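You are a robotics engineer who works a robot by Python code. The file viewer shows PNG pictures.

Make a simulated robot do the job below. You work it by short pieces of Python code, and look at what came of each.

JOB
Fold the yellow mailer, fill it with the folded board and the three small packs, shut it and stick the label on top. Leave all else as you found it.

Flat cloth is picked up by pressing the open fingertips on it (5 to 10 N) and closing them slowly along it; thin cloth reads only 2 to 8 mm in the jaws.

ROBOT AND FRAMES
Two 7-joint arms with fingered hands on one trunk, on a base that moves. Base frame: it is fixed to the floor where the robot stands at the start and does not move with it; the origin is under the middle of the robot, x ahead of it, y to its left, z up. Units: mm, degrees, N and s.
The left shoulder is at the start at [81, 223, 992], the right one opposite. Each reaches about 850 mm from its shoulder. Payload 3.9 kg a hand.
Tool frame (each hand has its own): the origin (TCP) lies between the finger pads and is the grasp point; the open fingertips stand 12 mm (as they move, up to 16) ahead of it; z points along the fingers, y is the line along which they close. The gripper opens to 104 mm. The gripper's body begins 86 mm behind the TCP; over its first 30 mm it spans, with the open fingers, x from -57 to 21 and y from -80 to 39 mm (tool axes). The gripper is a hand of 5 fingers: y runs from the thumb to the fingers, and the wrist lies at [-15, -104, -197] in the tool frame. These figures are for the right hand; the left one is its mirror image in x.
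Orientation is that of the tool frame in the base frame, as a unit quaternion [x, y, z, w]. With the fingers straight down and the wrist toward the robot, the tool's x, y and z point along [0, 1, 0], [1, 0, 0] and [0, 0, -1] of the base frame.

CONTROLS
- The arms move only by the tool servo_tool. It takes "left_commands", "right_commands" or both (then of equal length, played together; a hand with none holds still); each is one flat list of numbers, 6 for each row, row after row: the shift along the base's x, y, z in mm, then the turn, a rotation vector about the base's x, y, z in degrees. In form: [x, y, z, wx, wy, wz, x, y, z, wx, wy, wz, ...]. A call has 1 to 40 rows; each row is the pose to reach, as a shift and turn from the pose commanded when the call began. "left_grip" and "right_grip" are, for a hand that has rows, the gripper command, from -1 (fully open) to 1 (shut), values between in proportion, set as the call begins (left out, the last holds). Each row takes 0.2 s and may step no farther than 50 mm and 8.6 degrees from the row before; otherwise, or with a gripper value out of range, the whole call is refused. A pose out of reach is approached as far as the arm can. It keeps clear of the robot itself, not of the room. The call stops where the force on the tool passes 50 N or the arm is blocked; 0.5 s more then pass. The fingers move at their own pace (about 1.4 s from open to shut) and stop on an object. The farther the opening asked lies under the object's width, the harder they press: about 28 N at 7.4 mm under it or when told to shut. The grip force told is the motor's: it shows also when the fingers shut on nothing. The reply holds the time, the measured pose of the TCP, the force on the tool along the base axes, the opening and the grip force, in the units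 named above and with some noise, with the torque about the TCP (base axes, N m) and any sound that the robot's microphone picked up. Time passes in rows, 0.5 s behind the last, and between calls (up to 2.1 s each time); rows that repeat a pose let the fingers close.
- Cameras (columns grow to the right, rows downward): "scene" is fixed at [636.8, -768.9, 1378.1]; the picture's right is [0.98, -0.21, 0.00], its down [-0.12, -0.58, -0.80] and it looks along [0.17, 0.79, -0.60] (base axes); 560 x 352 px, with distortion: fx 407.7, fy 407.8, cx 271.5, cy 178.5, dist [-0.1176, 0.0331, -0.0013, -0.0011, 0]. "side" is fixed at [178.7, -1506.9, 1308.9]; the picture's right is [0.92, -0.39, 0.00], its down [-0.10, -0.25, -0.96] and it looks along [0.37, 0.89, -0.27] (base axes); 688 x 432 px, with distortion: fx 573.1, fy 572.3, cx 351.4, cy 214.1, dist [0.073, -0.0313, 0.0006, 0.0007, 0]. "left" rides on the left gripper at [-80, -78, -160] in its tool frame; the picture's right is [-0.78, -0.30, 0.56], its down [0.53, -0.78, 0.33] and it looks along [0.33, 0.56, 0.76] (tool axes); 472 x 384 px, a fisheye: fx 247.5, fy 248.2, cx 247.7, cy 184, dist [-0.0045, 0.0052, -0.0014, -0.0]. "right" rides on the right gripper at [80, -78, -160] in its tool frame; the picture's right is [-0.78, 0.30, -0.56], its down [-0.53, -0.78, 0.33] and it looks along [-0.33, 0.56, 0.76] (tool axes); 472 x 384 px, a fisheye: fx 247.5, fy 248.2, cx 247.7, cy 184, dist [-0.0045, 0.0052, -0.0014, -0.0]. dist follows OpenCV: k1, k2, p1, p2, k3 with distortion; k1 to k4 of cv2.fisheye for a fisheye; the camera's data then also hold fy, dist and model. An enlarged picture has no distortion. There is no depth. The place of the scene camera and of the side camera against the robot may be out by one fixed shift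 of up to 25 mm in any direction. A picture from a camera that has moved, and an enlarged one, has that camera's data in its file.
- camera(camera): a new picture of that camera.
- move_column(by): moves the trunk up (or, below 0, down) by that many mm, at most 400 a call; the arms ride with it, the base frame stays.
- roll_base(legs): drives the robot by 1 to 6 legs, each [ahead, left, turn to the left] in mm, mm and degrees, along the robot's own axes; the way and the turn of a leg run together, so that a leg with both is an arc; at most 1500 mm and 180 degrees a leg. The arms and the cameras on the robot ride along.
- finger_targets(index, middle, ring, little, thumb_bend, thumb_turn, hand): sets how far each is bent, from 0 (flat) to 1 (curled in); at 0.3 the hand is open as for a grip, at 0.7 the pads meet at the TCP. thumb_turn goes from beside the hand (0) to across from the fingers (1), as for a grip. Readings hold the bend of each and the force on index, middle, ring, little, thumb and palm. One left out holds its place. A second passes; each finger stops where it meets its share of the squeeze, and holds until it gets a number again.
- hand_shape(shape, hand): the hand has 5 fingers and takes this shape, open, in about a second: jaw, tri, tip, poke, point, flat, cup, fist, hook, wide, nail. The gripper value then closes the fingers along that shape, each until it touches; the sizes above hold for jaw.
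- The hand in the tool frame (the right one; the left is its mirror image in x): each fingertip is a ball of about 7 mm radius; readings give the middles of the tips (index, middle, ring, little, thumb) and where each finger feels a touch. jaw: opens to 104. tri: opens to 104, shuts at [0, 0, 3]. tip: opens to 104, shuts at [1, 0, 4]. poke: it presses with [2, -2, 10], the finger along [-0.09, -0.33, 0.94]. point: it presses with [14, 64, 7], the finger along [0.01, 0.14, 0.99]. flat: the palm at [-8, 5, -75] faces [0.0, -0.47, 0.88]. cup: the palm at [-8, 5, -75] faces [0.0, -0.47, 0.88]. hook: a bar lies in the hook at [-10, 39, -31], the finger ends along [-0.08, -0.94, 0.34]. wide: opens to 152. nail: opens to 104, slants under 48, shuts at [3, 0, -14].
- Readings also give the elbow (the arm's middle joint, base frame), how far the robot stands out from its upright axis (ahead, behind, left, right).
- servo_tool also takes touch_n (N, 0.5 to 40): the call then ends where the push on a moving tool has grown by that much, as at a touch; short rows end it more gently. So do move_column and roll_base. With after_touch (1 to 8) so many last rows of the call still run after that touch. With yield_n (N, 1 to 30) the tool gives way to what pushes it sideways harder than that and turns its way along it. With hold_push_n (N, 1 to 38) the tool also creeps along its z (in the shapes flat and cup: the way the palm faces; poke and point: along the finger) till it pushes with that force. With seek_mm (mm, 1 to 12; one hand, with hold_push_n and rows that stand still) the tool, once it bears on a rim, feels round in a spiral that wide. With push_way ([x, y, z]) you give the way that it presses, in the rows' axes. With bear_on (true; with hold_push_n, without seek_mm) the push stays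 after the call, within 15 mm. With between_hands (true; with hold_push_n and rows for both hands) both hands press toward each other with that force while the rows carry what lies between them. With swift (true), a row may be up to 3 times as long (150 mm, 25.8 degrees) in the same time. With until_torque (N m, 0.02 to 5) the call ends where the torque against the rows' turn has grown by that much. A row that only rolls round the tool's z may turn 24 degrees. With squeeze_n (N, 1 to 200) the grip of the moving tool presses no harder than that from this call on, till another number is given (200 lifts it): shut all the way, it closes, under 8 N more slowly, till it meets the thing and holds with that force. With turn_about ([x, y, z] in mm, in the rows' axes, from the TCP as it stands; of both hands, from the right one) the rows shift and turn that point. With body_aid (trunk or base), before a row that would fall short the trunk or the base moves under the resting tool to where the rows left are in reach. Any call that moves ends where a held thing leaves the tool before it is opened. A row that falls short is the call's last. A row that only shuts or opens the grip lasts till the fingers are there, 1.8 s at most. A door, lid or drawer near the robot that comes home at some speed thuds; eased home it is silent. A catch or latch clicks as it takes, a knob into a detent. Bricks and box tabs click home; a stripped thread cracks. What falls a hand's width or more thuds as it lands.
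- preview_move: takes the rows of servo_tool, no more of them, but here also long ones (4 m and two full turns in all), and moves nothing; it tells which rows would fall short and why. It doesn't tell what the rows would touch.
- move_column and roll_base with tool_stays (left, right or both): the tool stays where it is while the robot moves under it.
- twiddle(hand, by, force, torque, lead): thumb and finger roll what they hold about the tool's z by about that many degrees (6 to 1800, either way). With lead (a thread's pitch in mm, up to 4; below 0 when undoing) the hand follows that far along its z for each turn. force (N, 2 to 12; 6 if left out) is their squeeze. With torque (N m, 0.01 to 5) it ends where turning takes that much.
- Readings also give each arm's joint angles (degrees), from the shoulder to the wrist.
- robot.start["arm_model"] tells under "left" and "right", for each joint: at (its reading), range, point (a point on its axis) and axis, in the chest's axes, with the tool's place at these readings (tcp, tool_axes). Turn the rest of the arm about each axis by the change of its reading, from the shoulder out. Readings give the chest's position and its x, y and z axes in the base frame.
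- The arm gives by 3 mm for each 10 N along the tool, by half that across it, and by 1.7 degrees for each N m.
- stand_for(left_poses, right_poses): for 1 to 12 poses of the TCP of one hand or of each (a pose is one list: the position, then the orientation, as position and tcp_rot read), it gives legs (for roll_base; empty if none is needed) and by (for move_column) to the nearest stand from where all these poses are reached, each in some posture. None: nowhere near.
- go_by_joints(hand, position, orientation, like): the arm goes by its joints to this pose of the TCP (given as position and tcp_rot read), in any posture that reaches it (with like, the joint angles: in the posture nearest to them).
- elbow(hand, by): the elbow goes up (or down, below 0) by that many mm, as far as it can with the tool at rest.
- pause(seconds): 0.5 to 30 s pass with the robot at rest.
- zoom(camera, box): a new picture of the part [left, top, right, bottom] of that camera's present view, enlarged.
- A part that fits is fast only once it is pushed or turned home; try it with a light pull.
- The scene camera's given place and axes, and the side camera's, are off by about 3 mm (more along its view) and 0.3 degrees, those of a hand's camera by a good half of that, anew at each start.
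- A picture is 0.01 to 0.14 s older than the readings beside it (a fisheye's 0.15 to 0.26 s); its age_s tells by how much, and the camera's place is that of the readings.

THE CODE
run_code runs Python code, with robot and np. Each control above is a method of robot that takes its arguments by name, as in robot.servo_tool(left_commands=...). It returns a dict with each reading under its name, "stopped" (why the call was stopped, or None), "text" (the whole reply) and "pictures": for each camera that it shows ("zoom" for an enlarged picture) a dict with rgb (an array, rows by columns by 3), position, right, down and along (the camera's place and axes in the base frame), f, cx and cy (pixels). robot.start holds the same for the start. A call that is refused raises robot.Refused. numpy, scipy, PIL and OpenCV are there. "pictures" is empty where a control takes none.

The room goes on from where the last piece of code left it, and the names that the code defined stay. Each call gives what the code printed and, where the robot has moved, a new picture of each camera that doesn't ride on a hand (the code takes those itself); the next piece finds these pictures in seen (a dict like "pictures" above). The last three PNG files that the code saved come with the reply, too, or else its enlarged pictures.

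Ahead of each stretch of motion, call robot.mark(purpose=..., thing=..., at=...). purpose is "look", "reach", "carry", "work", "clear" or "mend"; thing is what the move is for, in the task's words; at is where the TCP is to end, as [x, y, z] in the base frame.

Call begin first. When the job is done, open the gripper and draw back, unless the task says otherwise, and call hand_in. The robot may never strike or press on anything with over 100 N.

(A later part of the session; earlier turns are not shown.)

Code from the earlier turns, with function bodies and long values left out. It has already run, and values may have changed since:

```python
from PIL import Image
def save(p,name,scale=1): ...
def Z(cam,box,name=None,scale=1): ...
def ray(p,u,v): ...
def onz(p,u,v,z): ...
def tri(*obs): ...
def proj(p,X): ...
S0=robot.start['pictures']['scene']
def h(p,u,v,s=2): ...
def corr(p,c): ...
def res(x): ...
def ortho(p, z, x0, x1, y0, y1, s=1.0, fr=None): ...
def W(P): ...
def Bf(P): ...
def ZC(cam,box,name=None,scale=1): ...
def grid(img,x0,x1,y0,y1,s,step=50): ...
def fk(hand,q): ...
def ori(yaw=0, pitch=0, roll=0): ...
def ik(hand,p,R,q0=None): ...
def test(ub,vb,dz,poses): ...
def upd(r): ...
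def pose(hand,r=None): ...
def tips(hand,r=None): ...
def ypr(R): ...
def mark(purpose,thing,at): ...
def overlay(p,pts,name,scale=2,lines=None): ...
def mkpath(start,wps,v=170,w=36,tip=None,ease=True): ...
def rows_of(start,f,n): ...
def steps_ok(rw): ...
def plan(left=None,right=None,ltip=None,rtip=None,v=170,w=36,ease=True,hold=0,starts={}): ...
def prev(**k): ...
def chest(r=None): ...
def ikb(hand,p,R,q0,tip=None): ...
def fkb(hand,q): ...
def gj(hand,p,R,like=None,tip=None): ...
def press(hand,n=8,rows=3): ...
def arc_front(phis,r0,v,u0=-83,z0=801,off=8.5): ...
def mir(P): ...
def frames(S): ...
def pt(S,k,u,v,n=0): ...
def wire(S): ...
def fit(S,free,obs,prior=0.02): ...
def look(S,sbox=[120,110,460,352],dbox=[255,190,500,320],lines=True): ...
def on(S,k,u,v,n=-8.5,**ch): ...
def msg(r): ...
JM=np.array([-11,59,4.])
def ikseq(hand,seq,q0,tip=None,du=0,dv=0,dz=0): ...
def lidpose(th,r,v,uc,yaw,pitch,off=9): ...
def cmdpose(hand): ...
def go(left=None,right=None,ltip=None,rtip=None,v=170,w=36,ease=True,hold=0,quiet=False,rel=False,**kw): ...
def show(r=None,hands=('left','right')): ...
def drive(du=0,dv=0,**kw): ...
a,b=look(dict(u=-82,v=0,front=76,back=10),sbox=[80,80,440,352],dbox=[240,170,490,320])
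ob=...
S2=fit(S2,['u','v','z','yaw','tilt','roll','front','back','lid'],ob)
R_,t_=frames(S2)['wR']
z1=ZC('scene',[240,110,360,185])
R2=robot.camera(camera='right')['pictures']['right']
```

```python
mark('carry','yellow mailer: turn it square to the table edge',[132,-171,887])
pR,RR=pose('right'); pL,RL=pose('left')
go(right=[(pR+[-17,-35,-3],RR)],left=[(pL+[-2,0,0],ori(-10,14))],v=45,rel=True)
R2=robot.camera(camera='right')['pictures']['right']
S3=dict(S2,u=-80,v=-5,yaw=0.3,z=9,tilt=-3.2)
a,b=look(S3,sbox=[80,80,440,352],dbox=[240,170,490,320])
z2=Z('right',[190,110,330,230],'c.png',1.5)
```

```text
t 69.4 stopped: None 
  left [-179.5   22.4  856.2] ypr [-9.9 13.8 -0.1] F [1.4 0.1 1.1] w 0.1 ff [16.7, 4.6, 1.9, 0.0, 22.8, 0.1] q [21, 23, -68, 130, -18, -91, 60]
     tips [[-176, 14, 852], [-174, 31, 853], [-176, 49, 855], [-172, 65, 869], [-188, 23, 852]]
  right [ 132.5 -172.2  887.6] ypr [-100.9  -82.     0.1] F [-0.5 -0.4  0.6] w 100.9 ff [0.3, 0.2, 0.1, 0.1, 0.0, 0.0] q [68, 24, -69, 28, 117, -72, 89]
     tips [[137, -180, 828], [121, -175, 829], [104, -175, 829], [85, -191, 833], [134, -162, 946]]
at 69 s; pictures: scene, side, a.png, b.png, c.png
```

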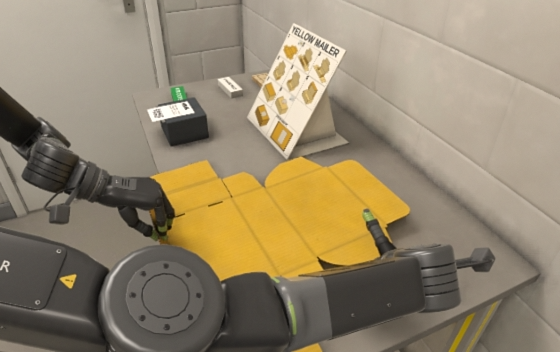

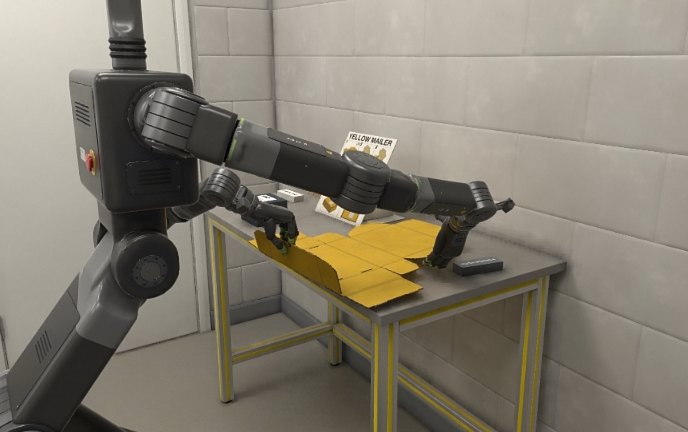

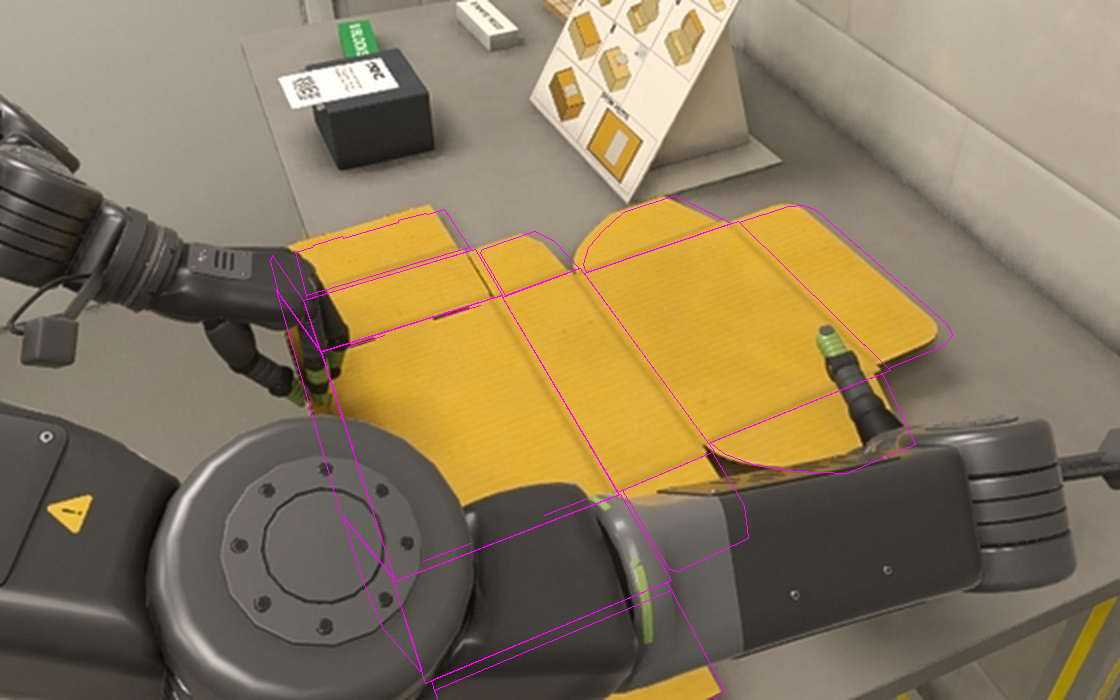

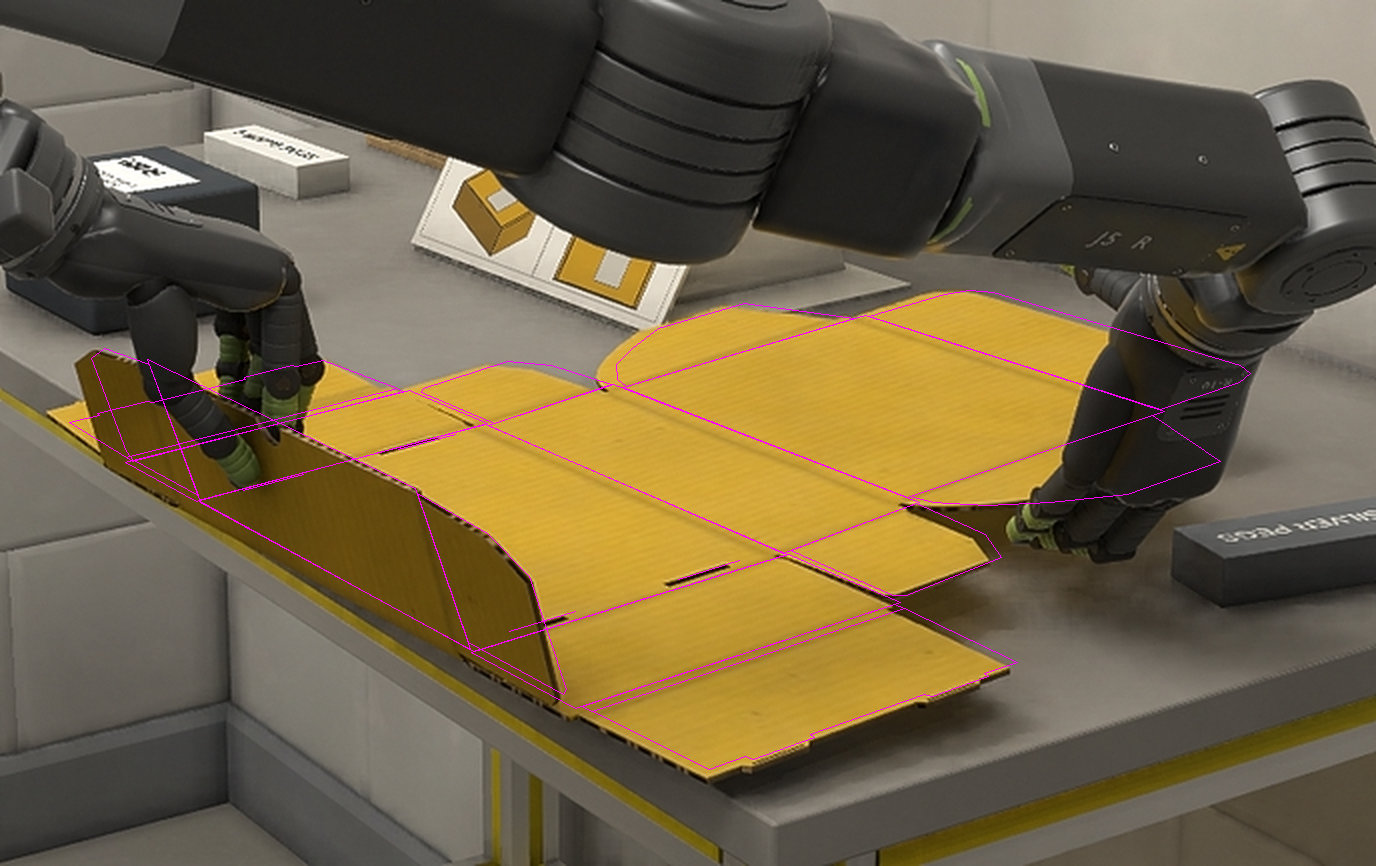

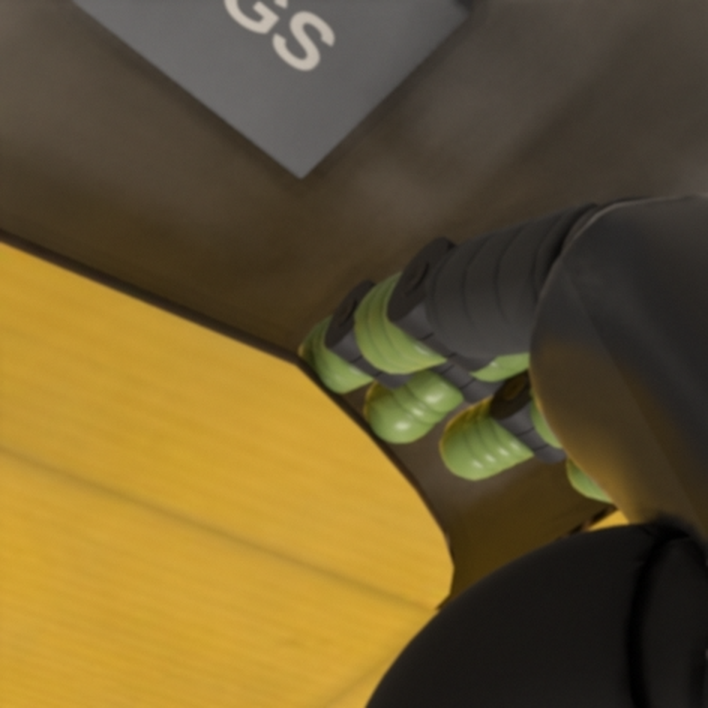

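```python
mark('work','yellow mailer: set its front on the table edge',[-179,22,846])
pL,RL=pose('left')
r=go(left=[(pL+[0,0,-11],RL)],v=15,ease=False,rel=True,touch_n=6,hold=0)
a,b=look(dict(u=-85,v=-2,yaw=0.5,z=8,tilt=-8,front=72),sbox=[80,80,440,352],dbox=[240,170,490,320])
z2=Z('right',[190,110,330,230],'c.png',1.5); show(None,['right'])
```

```text
t 71.0 stopped: stopped in row 4 (left hand): the force on the tool changed by as much as was asked; the commanded pose now lies on the row's line, as far along as the tool got 
  left [-179.1   21.2  848.1] ypr [-9.9 14.  -0. ] F [-0.2 -1.2  1.6] w 0.1 ff [16.5, 5.6, 1.7, 0.1, 23.9, 0.1] q [20, 23, -69, 130, -19, -89, 61]
     tips [[-175, 15, 845], [-175, 31, 846], [-175, 48, 847], [-172, 64, 861], [-187, 22, 844]]
t 71.0 stopped: stopped in row 4 (left hand): the force on the tool changed by as much as was asked; the commanded pose now lies on the row's line, as far along as the tool got 
  right [ 132.3 -172.3  887.7] ypr [-100.9  -82.1    0.1] F [ 0.4  0.3 -1. ] w 102.4 ff [0.5, 0.0, 0.0, 0.0, 0.1, 0.0] q [68, 24, -69, 28, 117, -72, 89]
     tips [[137, -176, 833], [121, -175, 829], [104, -175, 829], [85, -191, 833], [134, -162, 946]]
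at 71 s; pictures: scene, side, a.png, b.png, c.png
```

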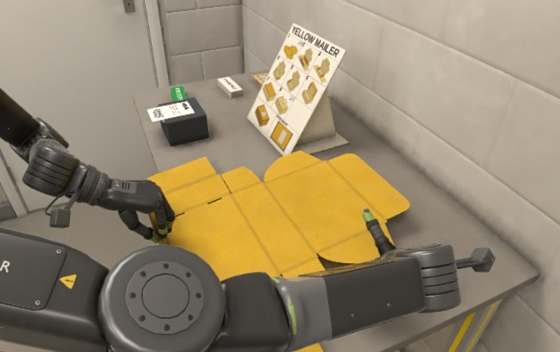

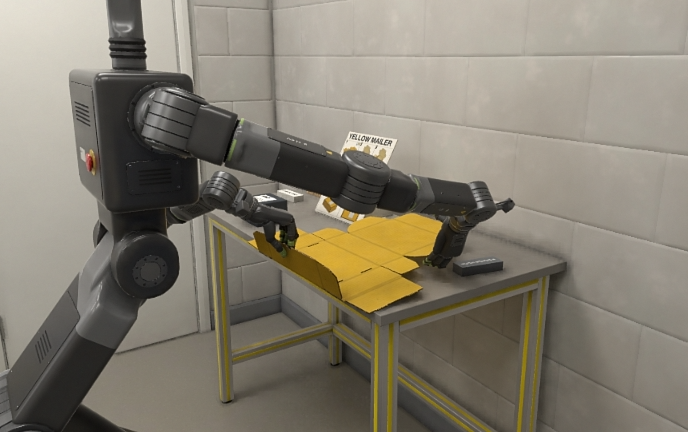

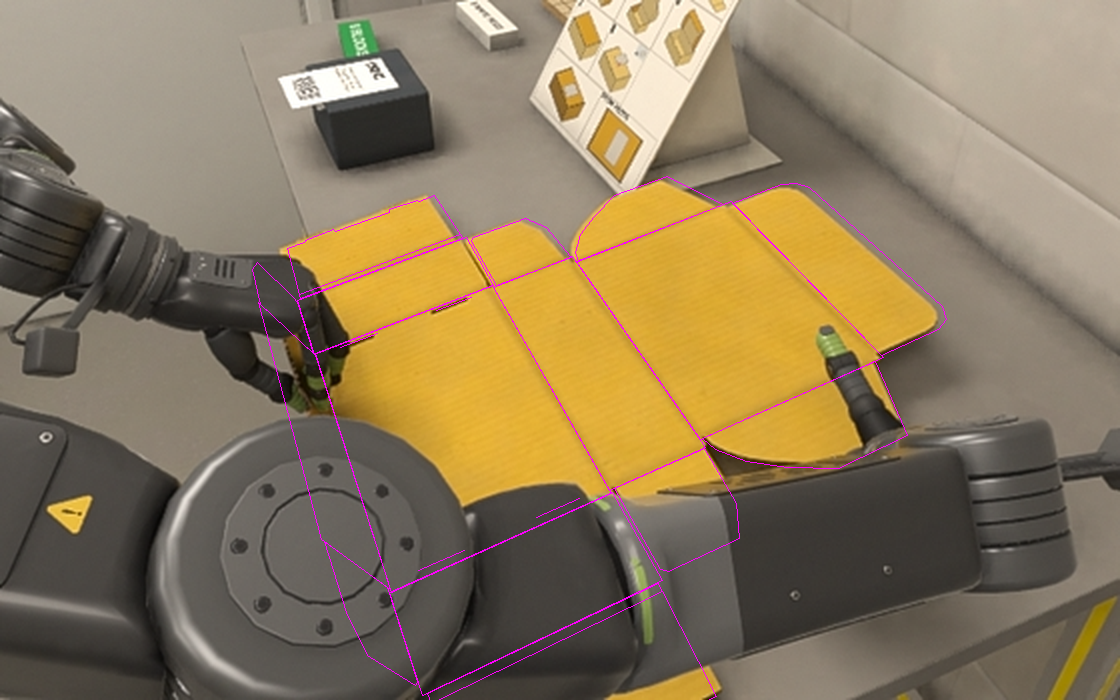

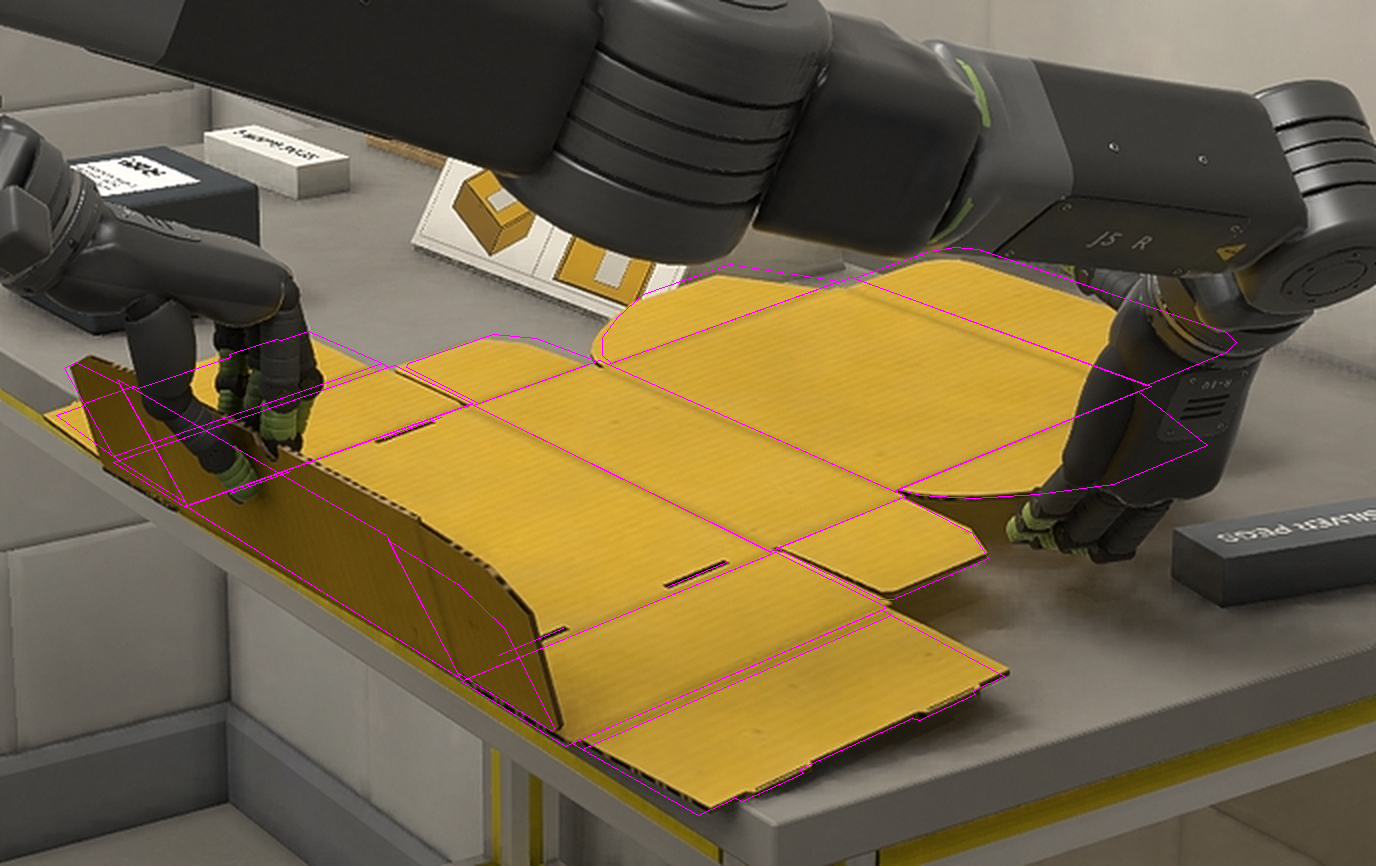

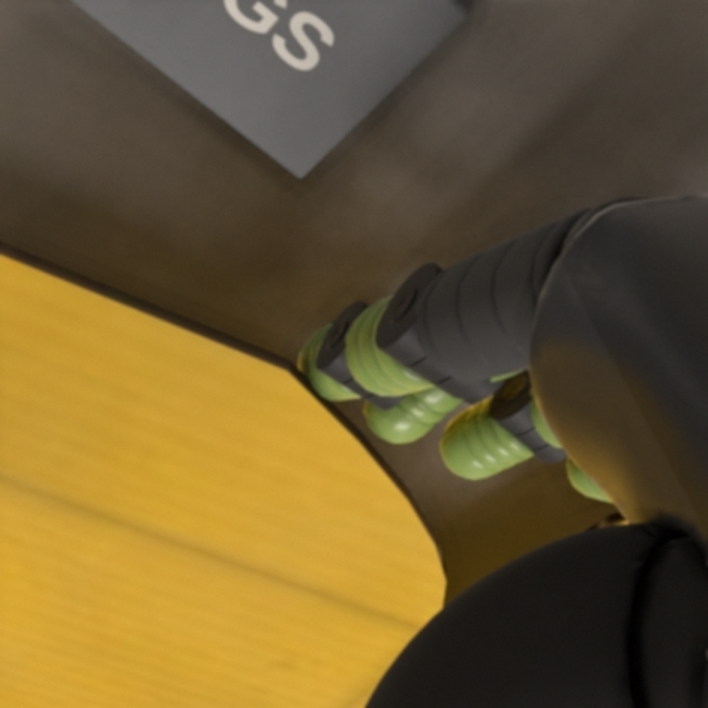

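```python
mark('reach','lid of the yellow mailer',[150,-143,880])
go(right=[((121,-177,821),ori(79,98,180)),((130,-162,820),ori(79,98,180)),((140,-143,821),ori(79,97,180))],rtip=JM,v=50)
a,b=look(dict(u=-88,v=-2,yaw=0.7,z=8,tilt=-7.5,front=83,lid=-1.5),sbox=[80,80,440,352],dbox=[240,170,490,320])
z2=Z('right',[190,110,330,230],'c.png',1.5); show(None,['left'])
```

```text
NOT MOVED: right hand would fall short: row 5, 6, 7 (row 5: the arm is stretched; short by 7.0 mm and 0.0 degrees; the last pose is in reach with the trunk moved by -150.0 mm; with body_aid the robot looks for a place from which the rows are in reach)
right fingertips at the last pose, as now bent (base frame): [[924.0, -310.0, 825.0], [907.0, -312.0, 821.0], [890.0, -315.0, 821.0], [875.0, -333.0, 826.0], [918.0, -298.0, 938.0]]
Traceback (most recent call last):
  File "code40", line 3, in <module>
    go(right=[((121,-177,821),ori(79,98,180)),((130,-162,820),ori(79,98,180)),((140,-143,821),ori(79,97,180))],rtip=JM,v=50)
    ~~^^^^^^^^^^^^^^^^^^^^^^^^^^^^^^^^^^^^^^^^^^^^^^^^^^^^^^^^^^^^^^^^^^^^^^^^^^^^^^^^^^^^^^^^^^^^^^^^^^^^^^^^^^^^^^^^^^^^^^
  File "code31", line 13, in go
    print('NOT MOVED:',t); raise RuntimeError('out of reach')
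                           ^^^^^^^^^^^^^^^^^^^^^^^^^^^^^^^^^^
RuntimeError: out of reach
at 71 s; pictures: scene, side
```

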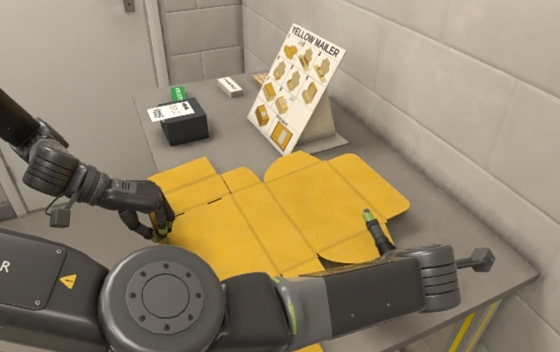

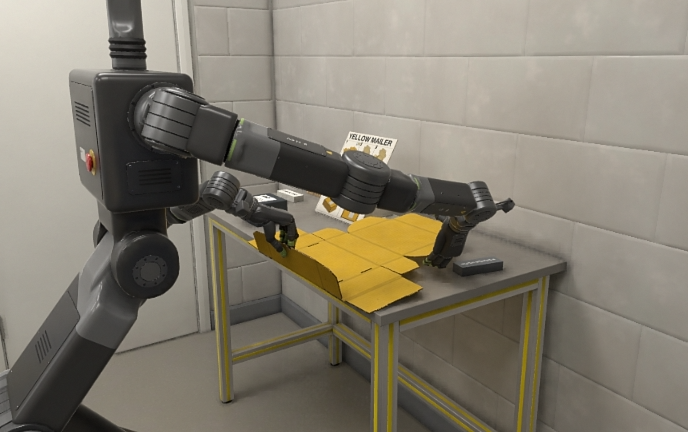

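```python
go(right=[((121,-177,821),ori(79,98,180)),((127,-162,820),ori(77,98,180)),((133,-141,821),ori(76,98,180))],rtip=JM,v=50)
a,b=look(dict(u=-88,v=-2,yaw=0.7,z=8,tilt=-7.5,front=83,lid=-1.5),sbox=[80,80,440,352],dbox=[240,170,490,320])
z2=Z('right',[190,110,330,230],'c.png',1.5); show(None,['left'])
```

```text
t 73.0 stopped: None 
  right [ 145.4 -140.   878.4] ypr [-103.6  -82.     0. ] F [0.6 0.2 0. ] w 101.8 ff [0.0, 0.0, 0.1, 0.0, 0.1, 0.0] q [68, 21, -69, 27, 116, -68, 93]
     tips [[150, -146, 820], [134, -142, 820], [116, -141, 820], [97, -156, 824], [147, -130, 937]]
t 73.0 stopped: None 
  left [-178.5   22.7  849.3] ypr [-9.5 13.7  0.1] F [-0.4 -0.9  5.4] w 0.1 ff [21.3, 3.0, 0.5, 0.1, 22.9, 0.1] q [20, 23, -68, 130, -18, -90, 60]
     tips [[-173, 16, 846], [-175, 33, 846], [-177, 49, 850], [-172, 65, 862], [-187, 22, 845]]
at 73 s; pictures: scene, side, a.png, b.png, c.png
```

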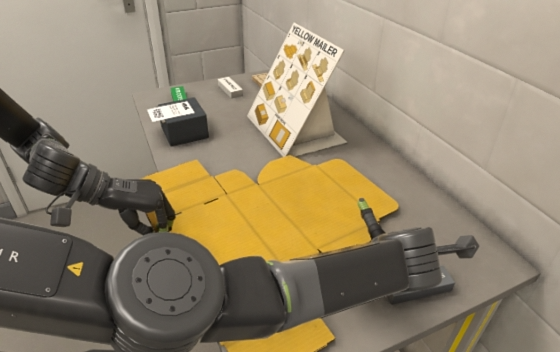

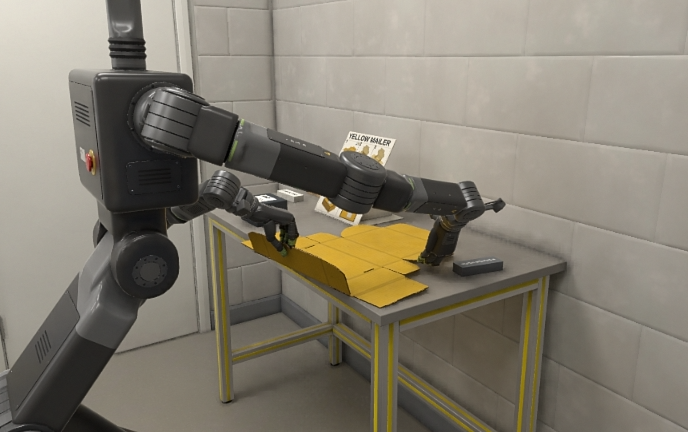

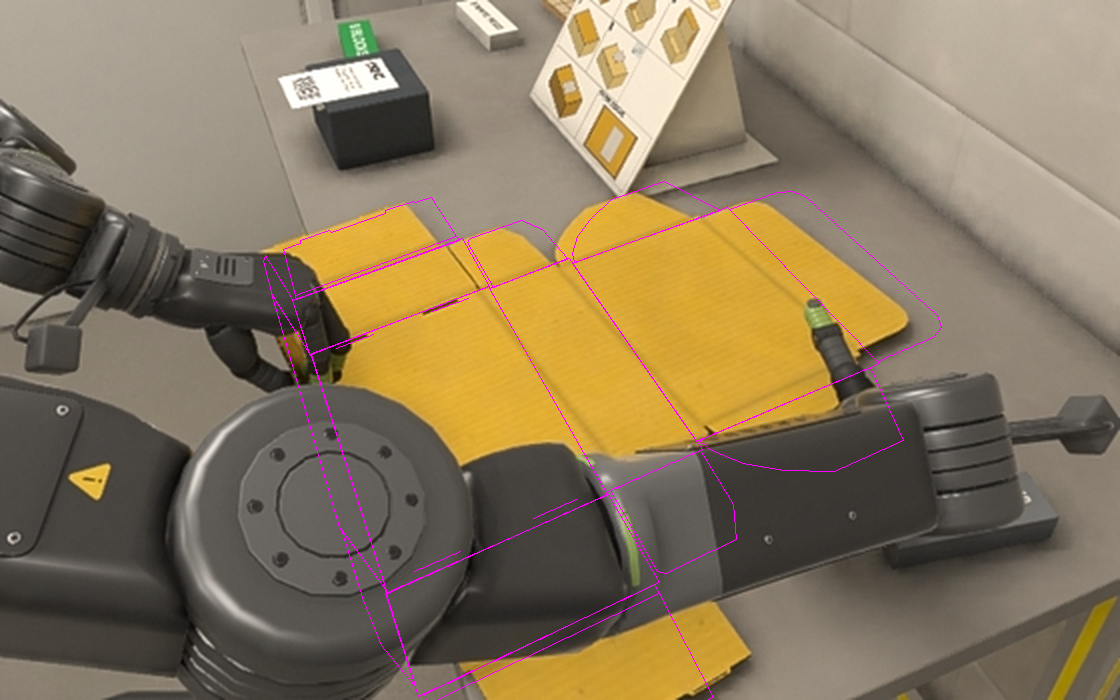

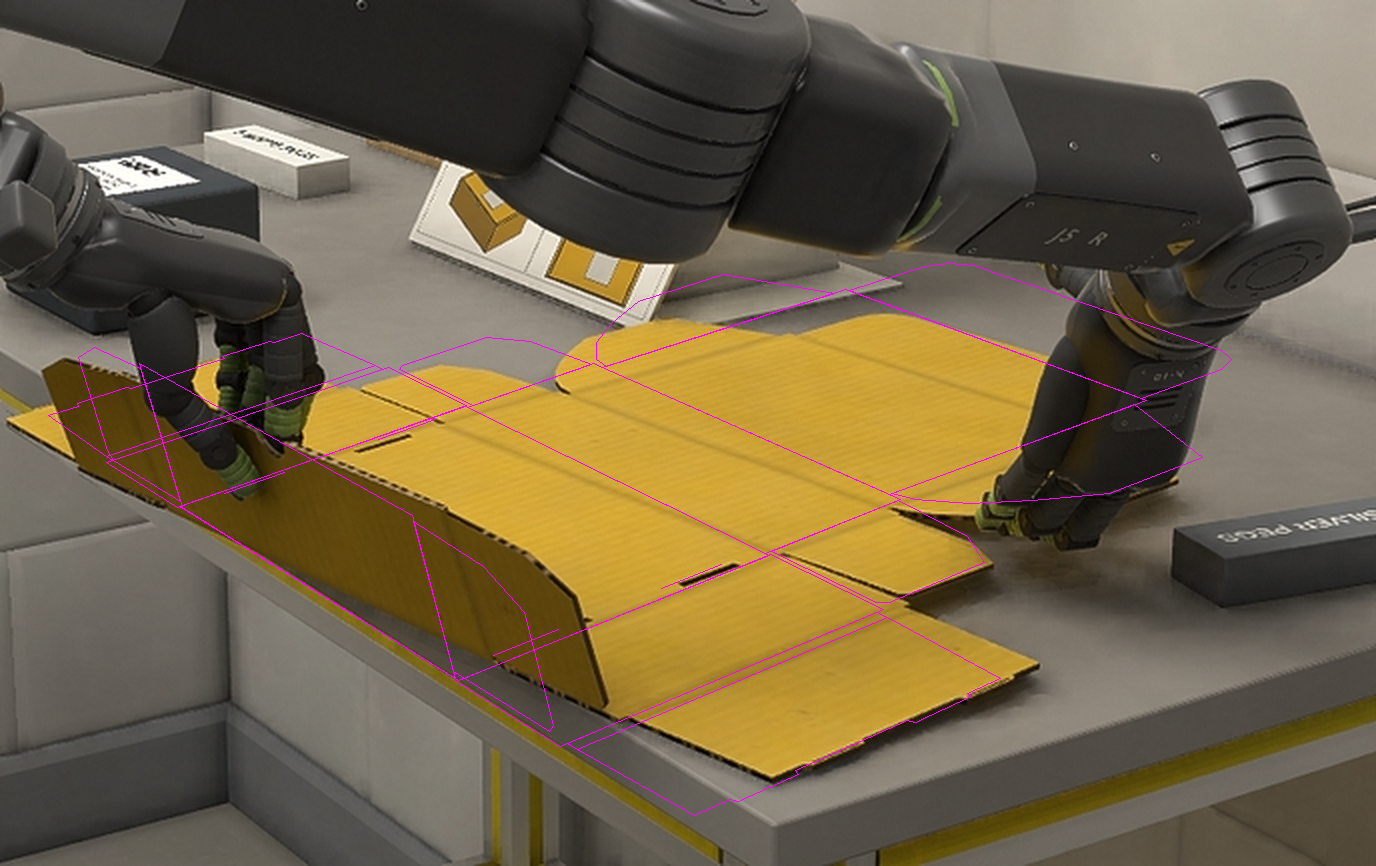

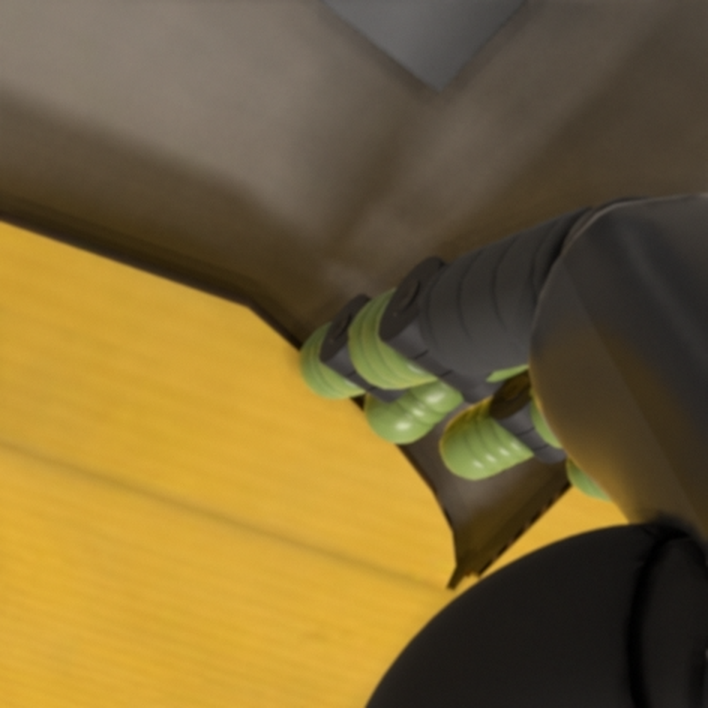

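```python
mark('mend','lid of the yellow mailer',[125,-220,895])
go(right=[((124,-175,830),ori(76,98,180)),((113,-222,838),ori(76,98,180))],rtip=JM,left=[((-184,23,860),ori(-10,14))],v=90)
mark('mend','yellow mailer: tilt it up by the front wall',[-180,24,968])
go(left=[((-186,24,905),ori(-11,18)),((-180,24,968),ori(-11,23))],v=90)
S2=dict(u=-88,v=2,z=93,yaw=2,tilt=15.5,roll=-1.5,front=60,back=2.2,lid=0.7)
a,b=look(S2,sbox=[80,80,440,352],dbox=[240,170,490,320])
```

```text
t 75.0 stopped: None 
  left [-183.7   21.8  857.4] ypr [-10.5  13.8  -0. ] F [ 0.1 -0.2 -1. ] w 0.1 ff [16.2, 3.1, 2.9, 0.0, 22.1, 0.0] q [20, 23, -68, 132, -18, -91, 59]
     tips [[-180, 15, 854], [-180, 33, 854], [-180, 49, 857], [-176, 64, 870], [-191, 23, 854]]
  right [ 124.3 -219.7  896.2] ypr [-104.3  -82.    -0.1] F [-0.  -0.6 -0.3] w 102.3 ff [0.1, 0.1, 0.0, 0.0, 0.0, 0.0] q [66, 32, -66, 35, 116, -72, 92]
     tips [[128, -226, 839], [112, -222, 838], [95, -221, 837], [76, -235, 842], [126, -210, 954]]
t 77.0 stopped: None 
  left [-179.4   23.5  969.1] ypr [-10.9  23.1  -0.1] F [ 0.1 -0.2 -0.5] w 0.1 ff [15.0, 2.9, 4.4, 0.1, 22.6, 0.1] q [28, 18, -66, 144, -20, -104, 52]
     tips [[-176, 16, 967], [-175, 35, 966], [-174, 50, 970], [-174, 66, 981], [-187, 26, 963]]
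at 77 s; pictures: scene, side, a.png, b.png
```

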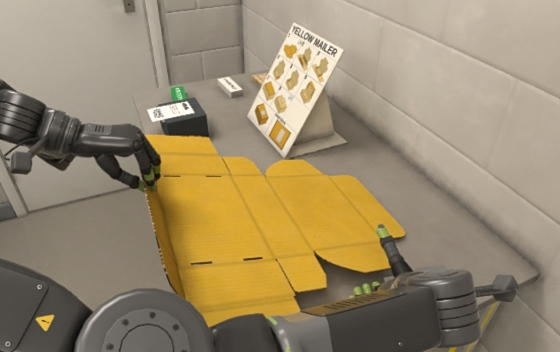

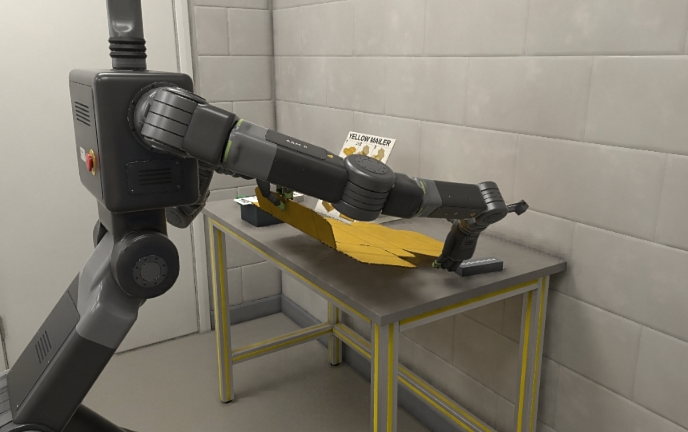

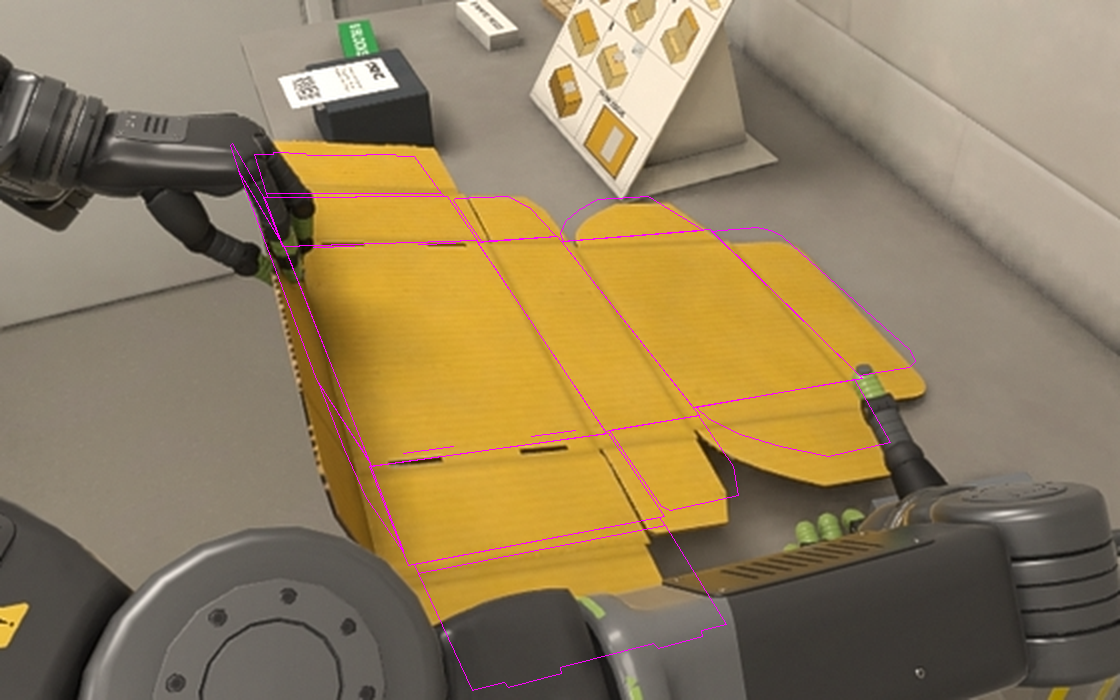

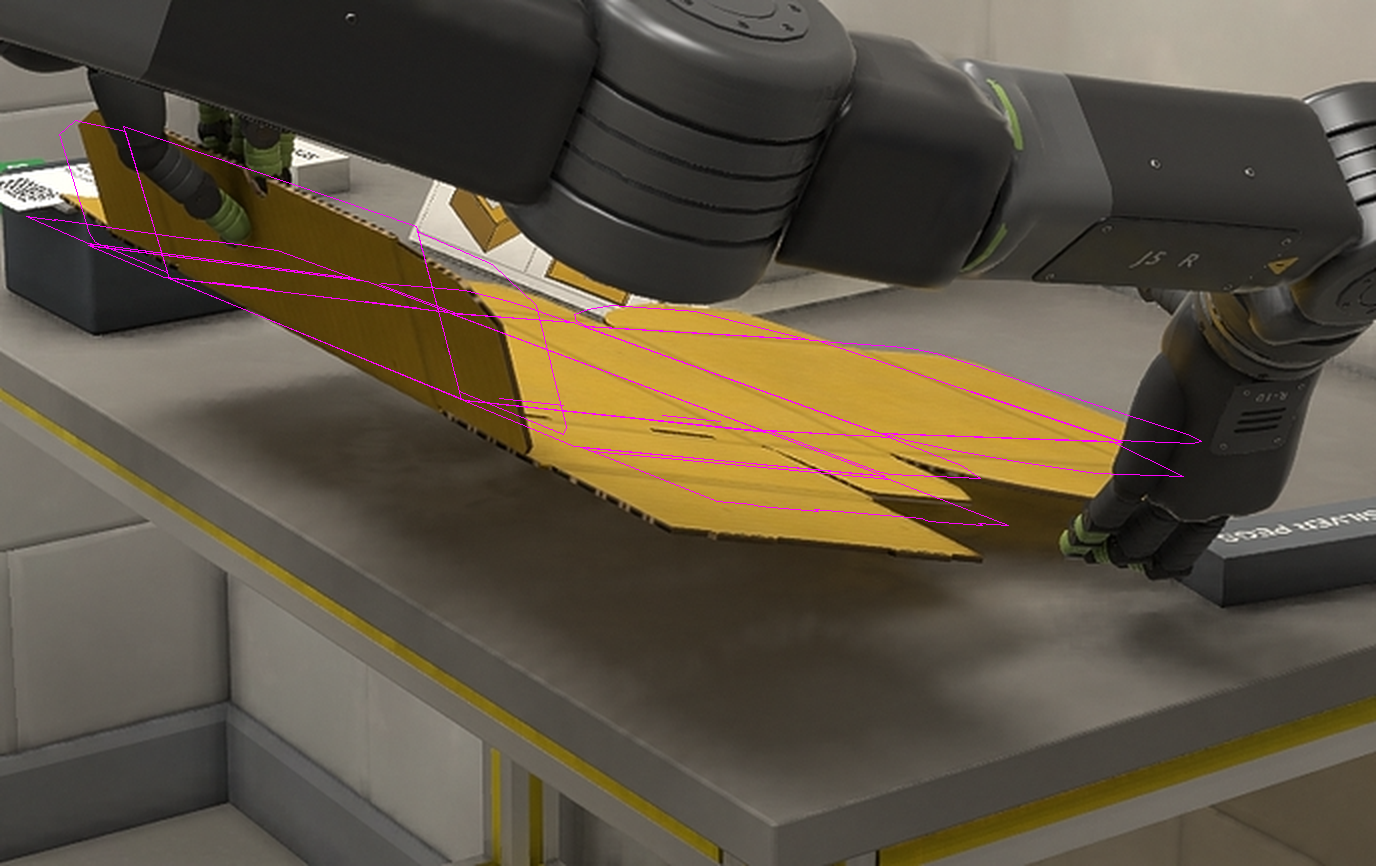

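```python
ob=[(h(a,544,450),'base',(43.5,-122,1.3)),(h(a,416,461),'base',(-43.5,-122,1.3)),(h(a,447,244),'base',(43.5,122,1.3)),(h(a,343,244),'base',(-43.5,122,1.3)),(h(b,682,433),'base',(43.5,-122,1.3)),
(h(a,727,521),'ebR',(142,-203,1.3)),(h(b,972,498),'ebR',(142,-203,1.3)),(h(a,823,485),'wR',(230,-187,1.3)),(h(a,669,204),'wL',(288,187,1.3)),(h(a,432,145),'inL',(76,289.5,1.3)),
(h(b,528,450),'efR',(-87,-202)),(h(b,503,327),'efR',(-142,-203)),(h(b,80,124),'efL',(-142,203)),(h(a,697,430),'lid',(160,-119,1.3)),(h(a,601,450),'base',(82,-127,1.3)),(h(b,982,559),'inR',(76,-289.5,1.3)),(h(b,668,527),'inR',(-76,-289.5,1.3))]
S2=fit(S2,['u','v','z','yaw','tilt','roll','front','back','lid'],ob)
for q_ in((161,-117),(178,-151),(200,-169),(230,-187),(250,-187),(230,-140)): print(q_,pt(S2,'wR',*q_))
print(pt(S2,'ebR',142,-203),pt(S2,'inR',76,-289),pt(S2,'front',-81.5,0),pt(S2,'tuck',391,0))
overlay(a,None,'a.png',2,wire(S2))
```

```text
rms 0.88 {'u': -90.0, 'v': -2.7, 'z': 93.1, 'yaw': -1.6, 'tilt': 15.3, 'roll': -0.0, 'front': 59.9, 'back': 2.9, 'lid': -2.2}
(161, -117) [  62.9 -124.   855.4]
(178, -151) [  78.4 -158.5  851.2]
(200, -169) [  99.2 -177.1  845.6]
(230, -187) [ 127.7 -195.9  838.1]
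(250, -187) [ 147.  -196.4  833. ]
(230, -140) [ 129.  -148.9  838.1]
[  42.  -209.5  859.6] [ -24.8 -293.6  874. ] [-168.6   -0.5  915.6] [288.7 -13.3 797.5]
at 77 s; pictures: a.png
```

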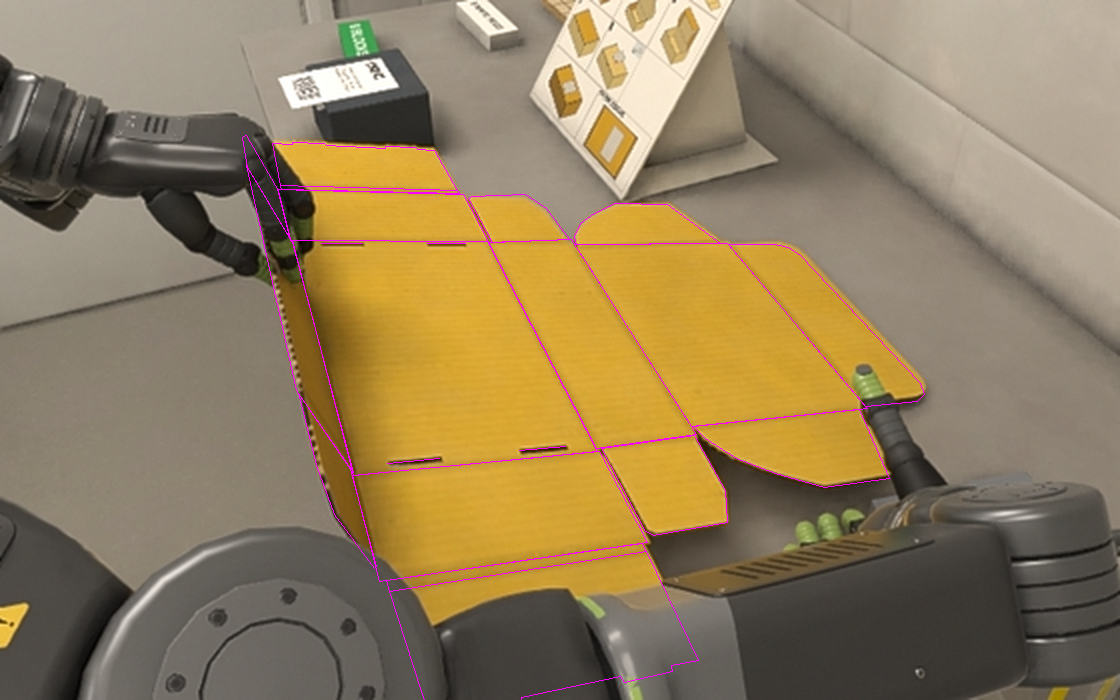

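```python
mark('mend','lid of the yellow mailer',[128,-150,880])
go(right=[((110,-215,822),ori(78,93,180)),((112,-195,819.5),ori(79,92,180)),((117,-149,819.5),ori(80,92,180))],rtip=JM,v=60)
a,b=look(S2,sbox=[80,80,440,352],dbox=[240,170,490,320])
z2=Z('right',[190,110,330,230],'c.png',1.5)
```

```text
t 79.1 stopped: None 
  right [ 127.9 -152.6  878.2] ypr [-100.4  -87.9    0.2] F [-0.4 -0.6 -0.3] w 102.3 ff [0.4, 0.0, 0.0, 0.0, 0.0, 0.0] q [65, 22, -62, 24, 117, -73, 84]
     tips [[134, -153, 821], [117, -150, 819], [100, -150, 819], [82, -166, 821], [128, -148, 937]]
at 79 s; pictures: scene, side, a.png, b.png, c.png
```

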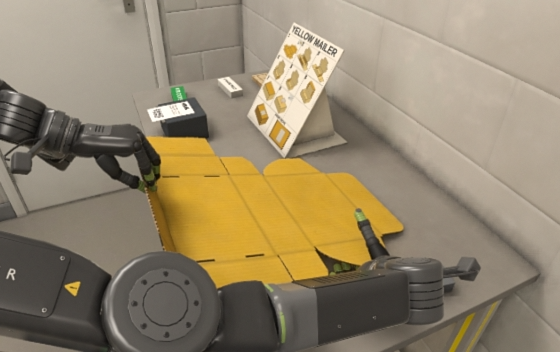

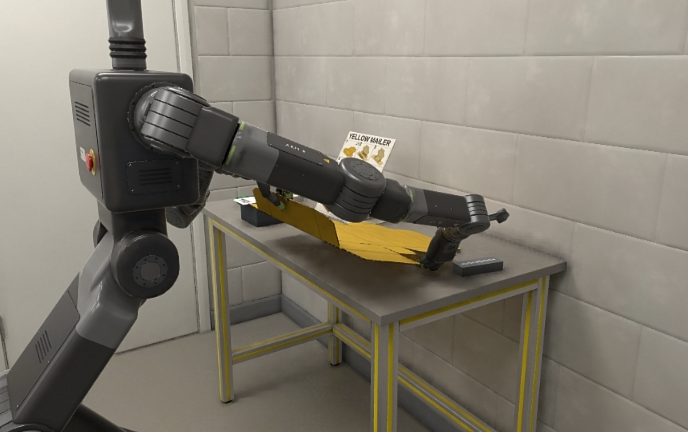

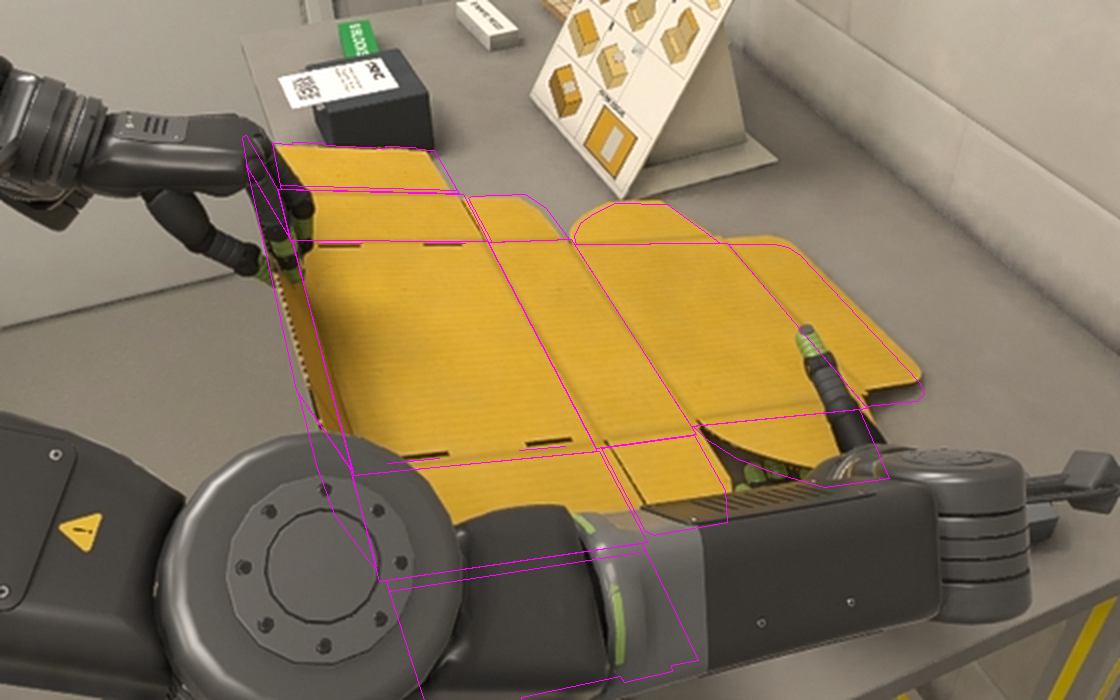

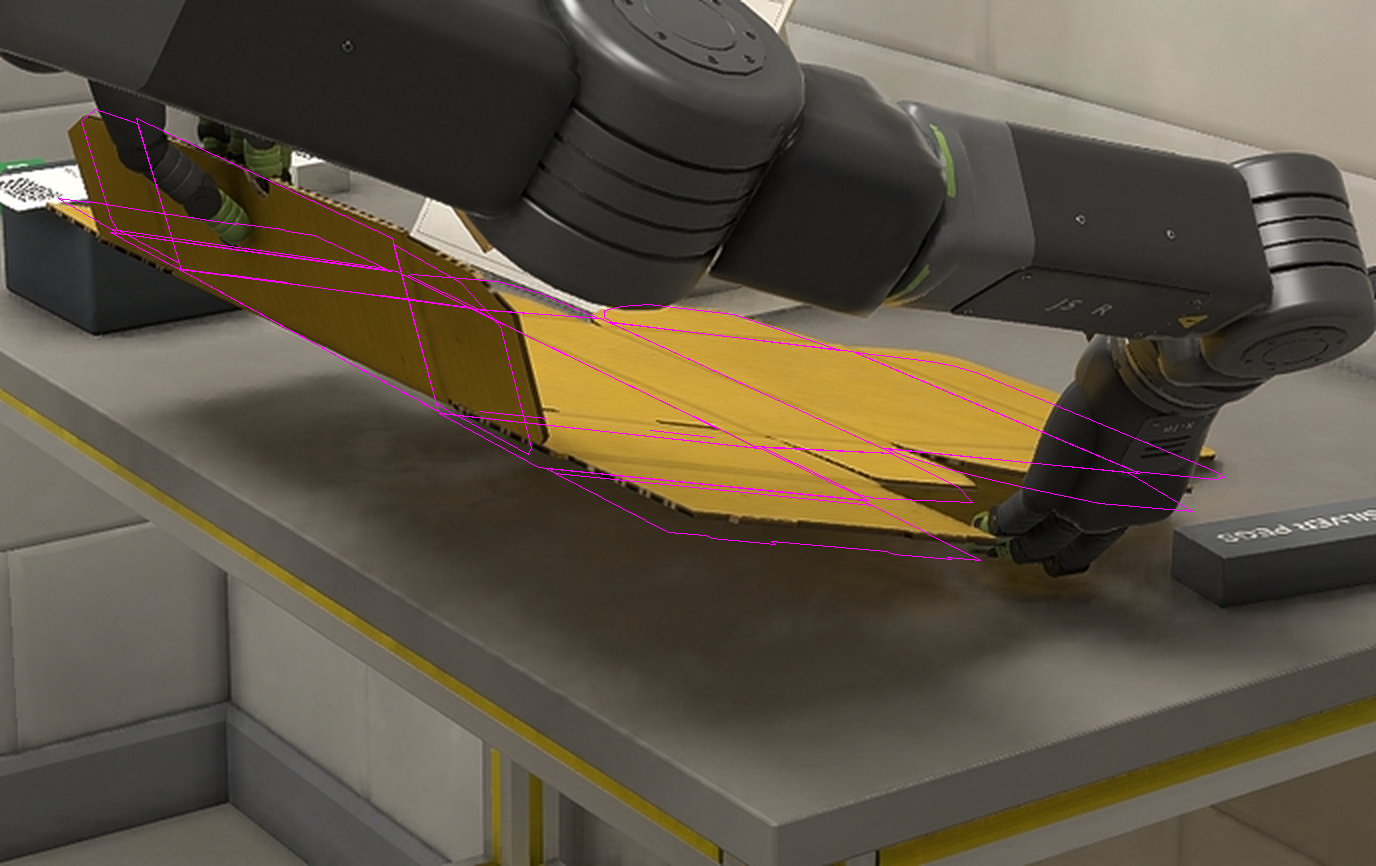

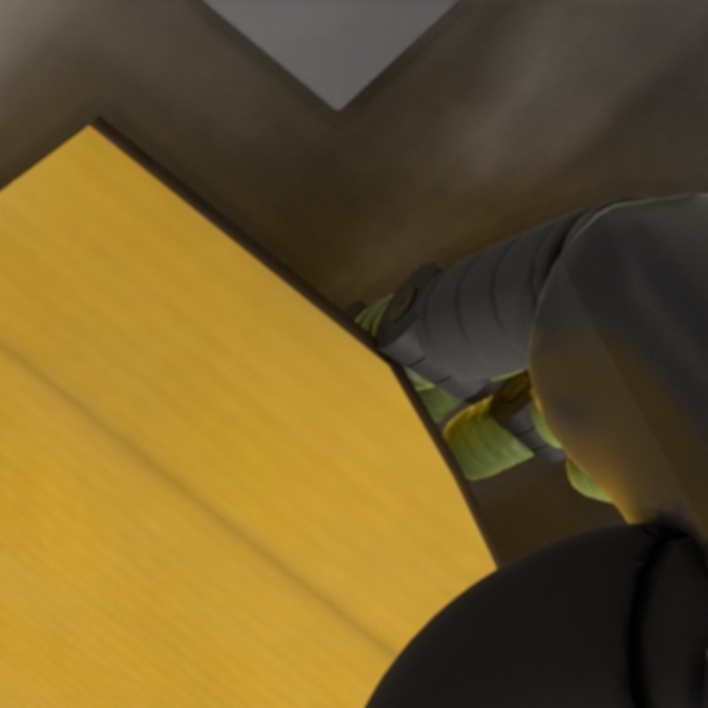

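```python
mark('carry','yellow mailer',[-178,22,853])
pR,RR=pose('right')
go(left=[((-183,23,905),ori(-11,18)),((-178,22,853.5),ori(-10,14))],right=[(pR+[6,0,5],RR)],v=80,rel=True)
S3=dict(u=-84,v=-2,yaw=0,z=7,tilt=-5,roll=-1,front=80,lid=-1.5)
a,b=look(S3,sbox=[80,80,440,352],dbox=[240,170,490,320])
z2=Z('right',[190,110,330,230],'c.png',1.5)
```

```text
t 81.3 stopped: None 
  left [-177.7   20.8  852.1] ypr [-10.5  14.2   0.2] F [-0.2  0.1  0.3] w 0.1 ff [15.7, 2.2, 3.4, 0.0, 21.3, 0.0] q [20, 23, -68, 130, -18, -89, 59]
     tips [[-175, 14, 848], [-174, 32, 849], [-175, 48, 853], [-170, 63, 865], [-187, 22, 846]]
  right [ 132.6 -152.1  883.6] ypr [-100.5  -87.9    0.2] F [-0.  -0.1  0. ] w 102.3 ff [0.6, 0.1, 0.0, 0.0, 0.0, 0.0] q [66, 20, -61, 20, 117, -74, 83]
     tips [[138, -153, 826], [122, -149, 825], [105, -149, 824], [87, -165, 827], [133, -148, 942]]
at 81 s; pictures: scene, side, a.png, b.png, c.png
```

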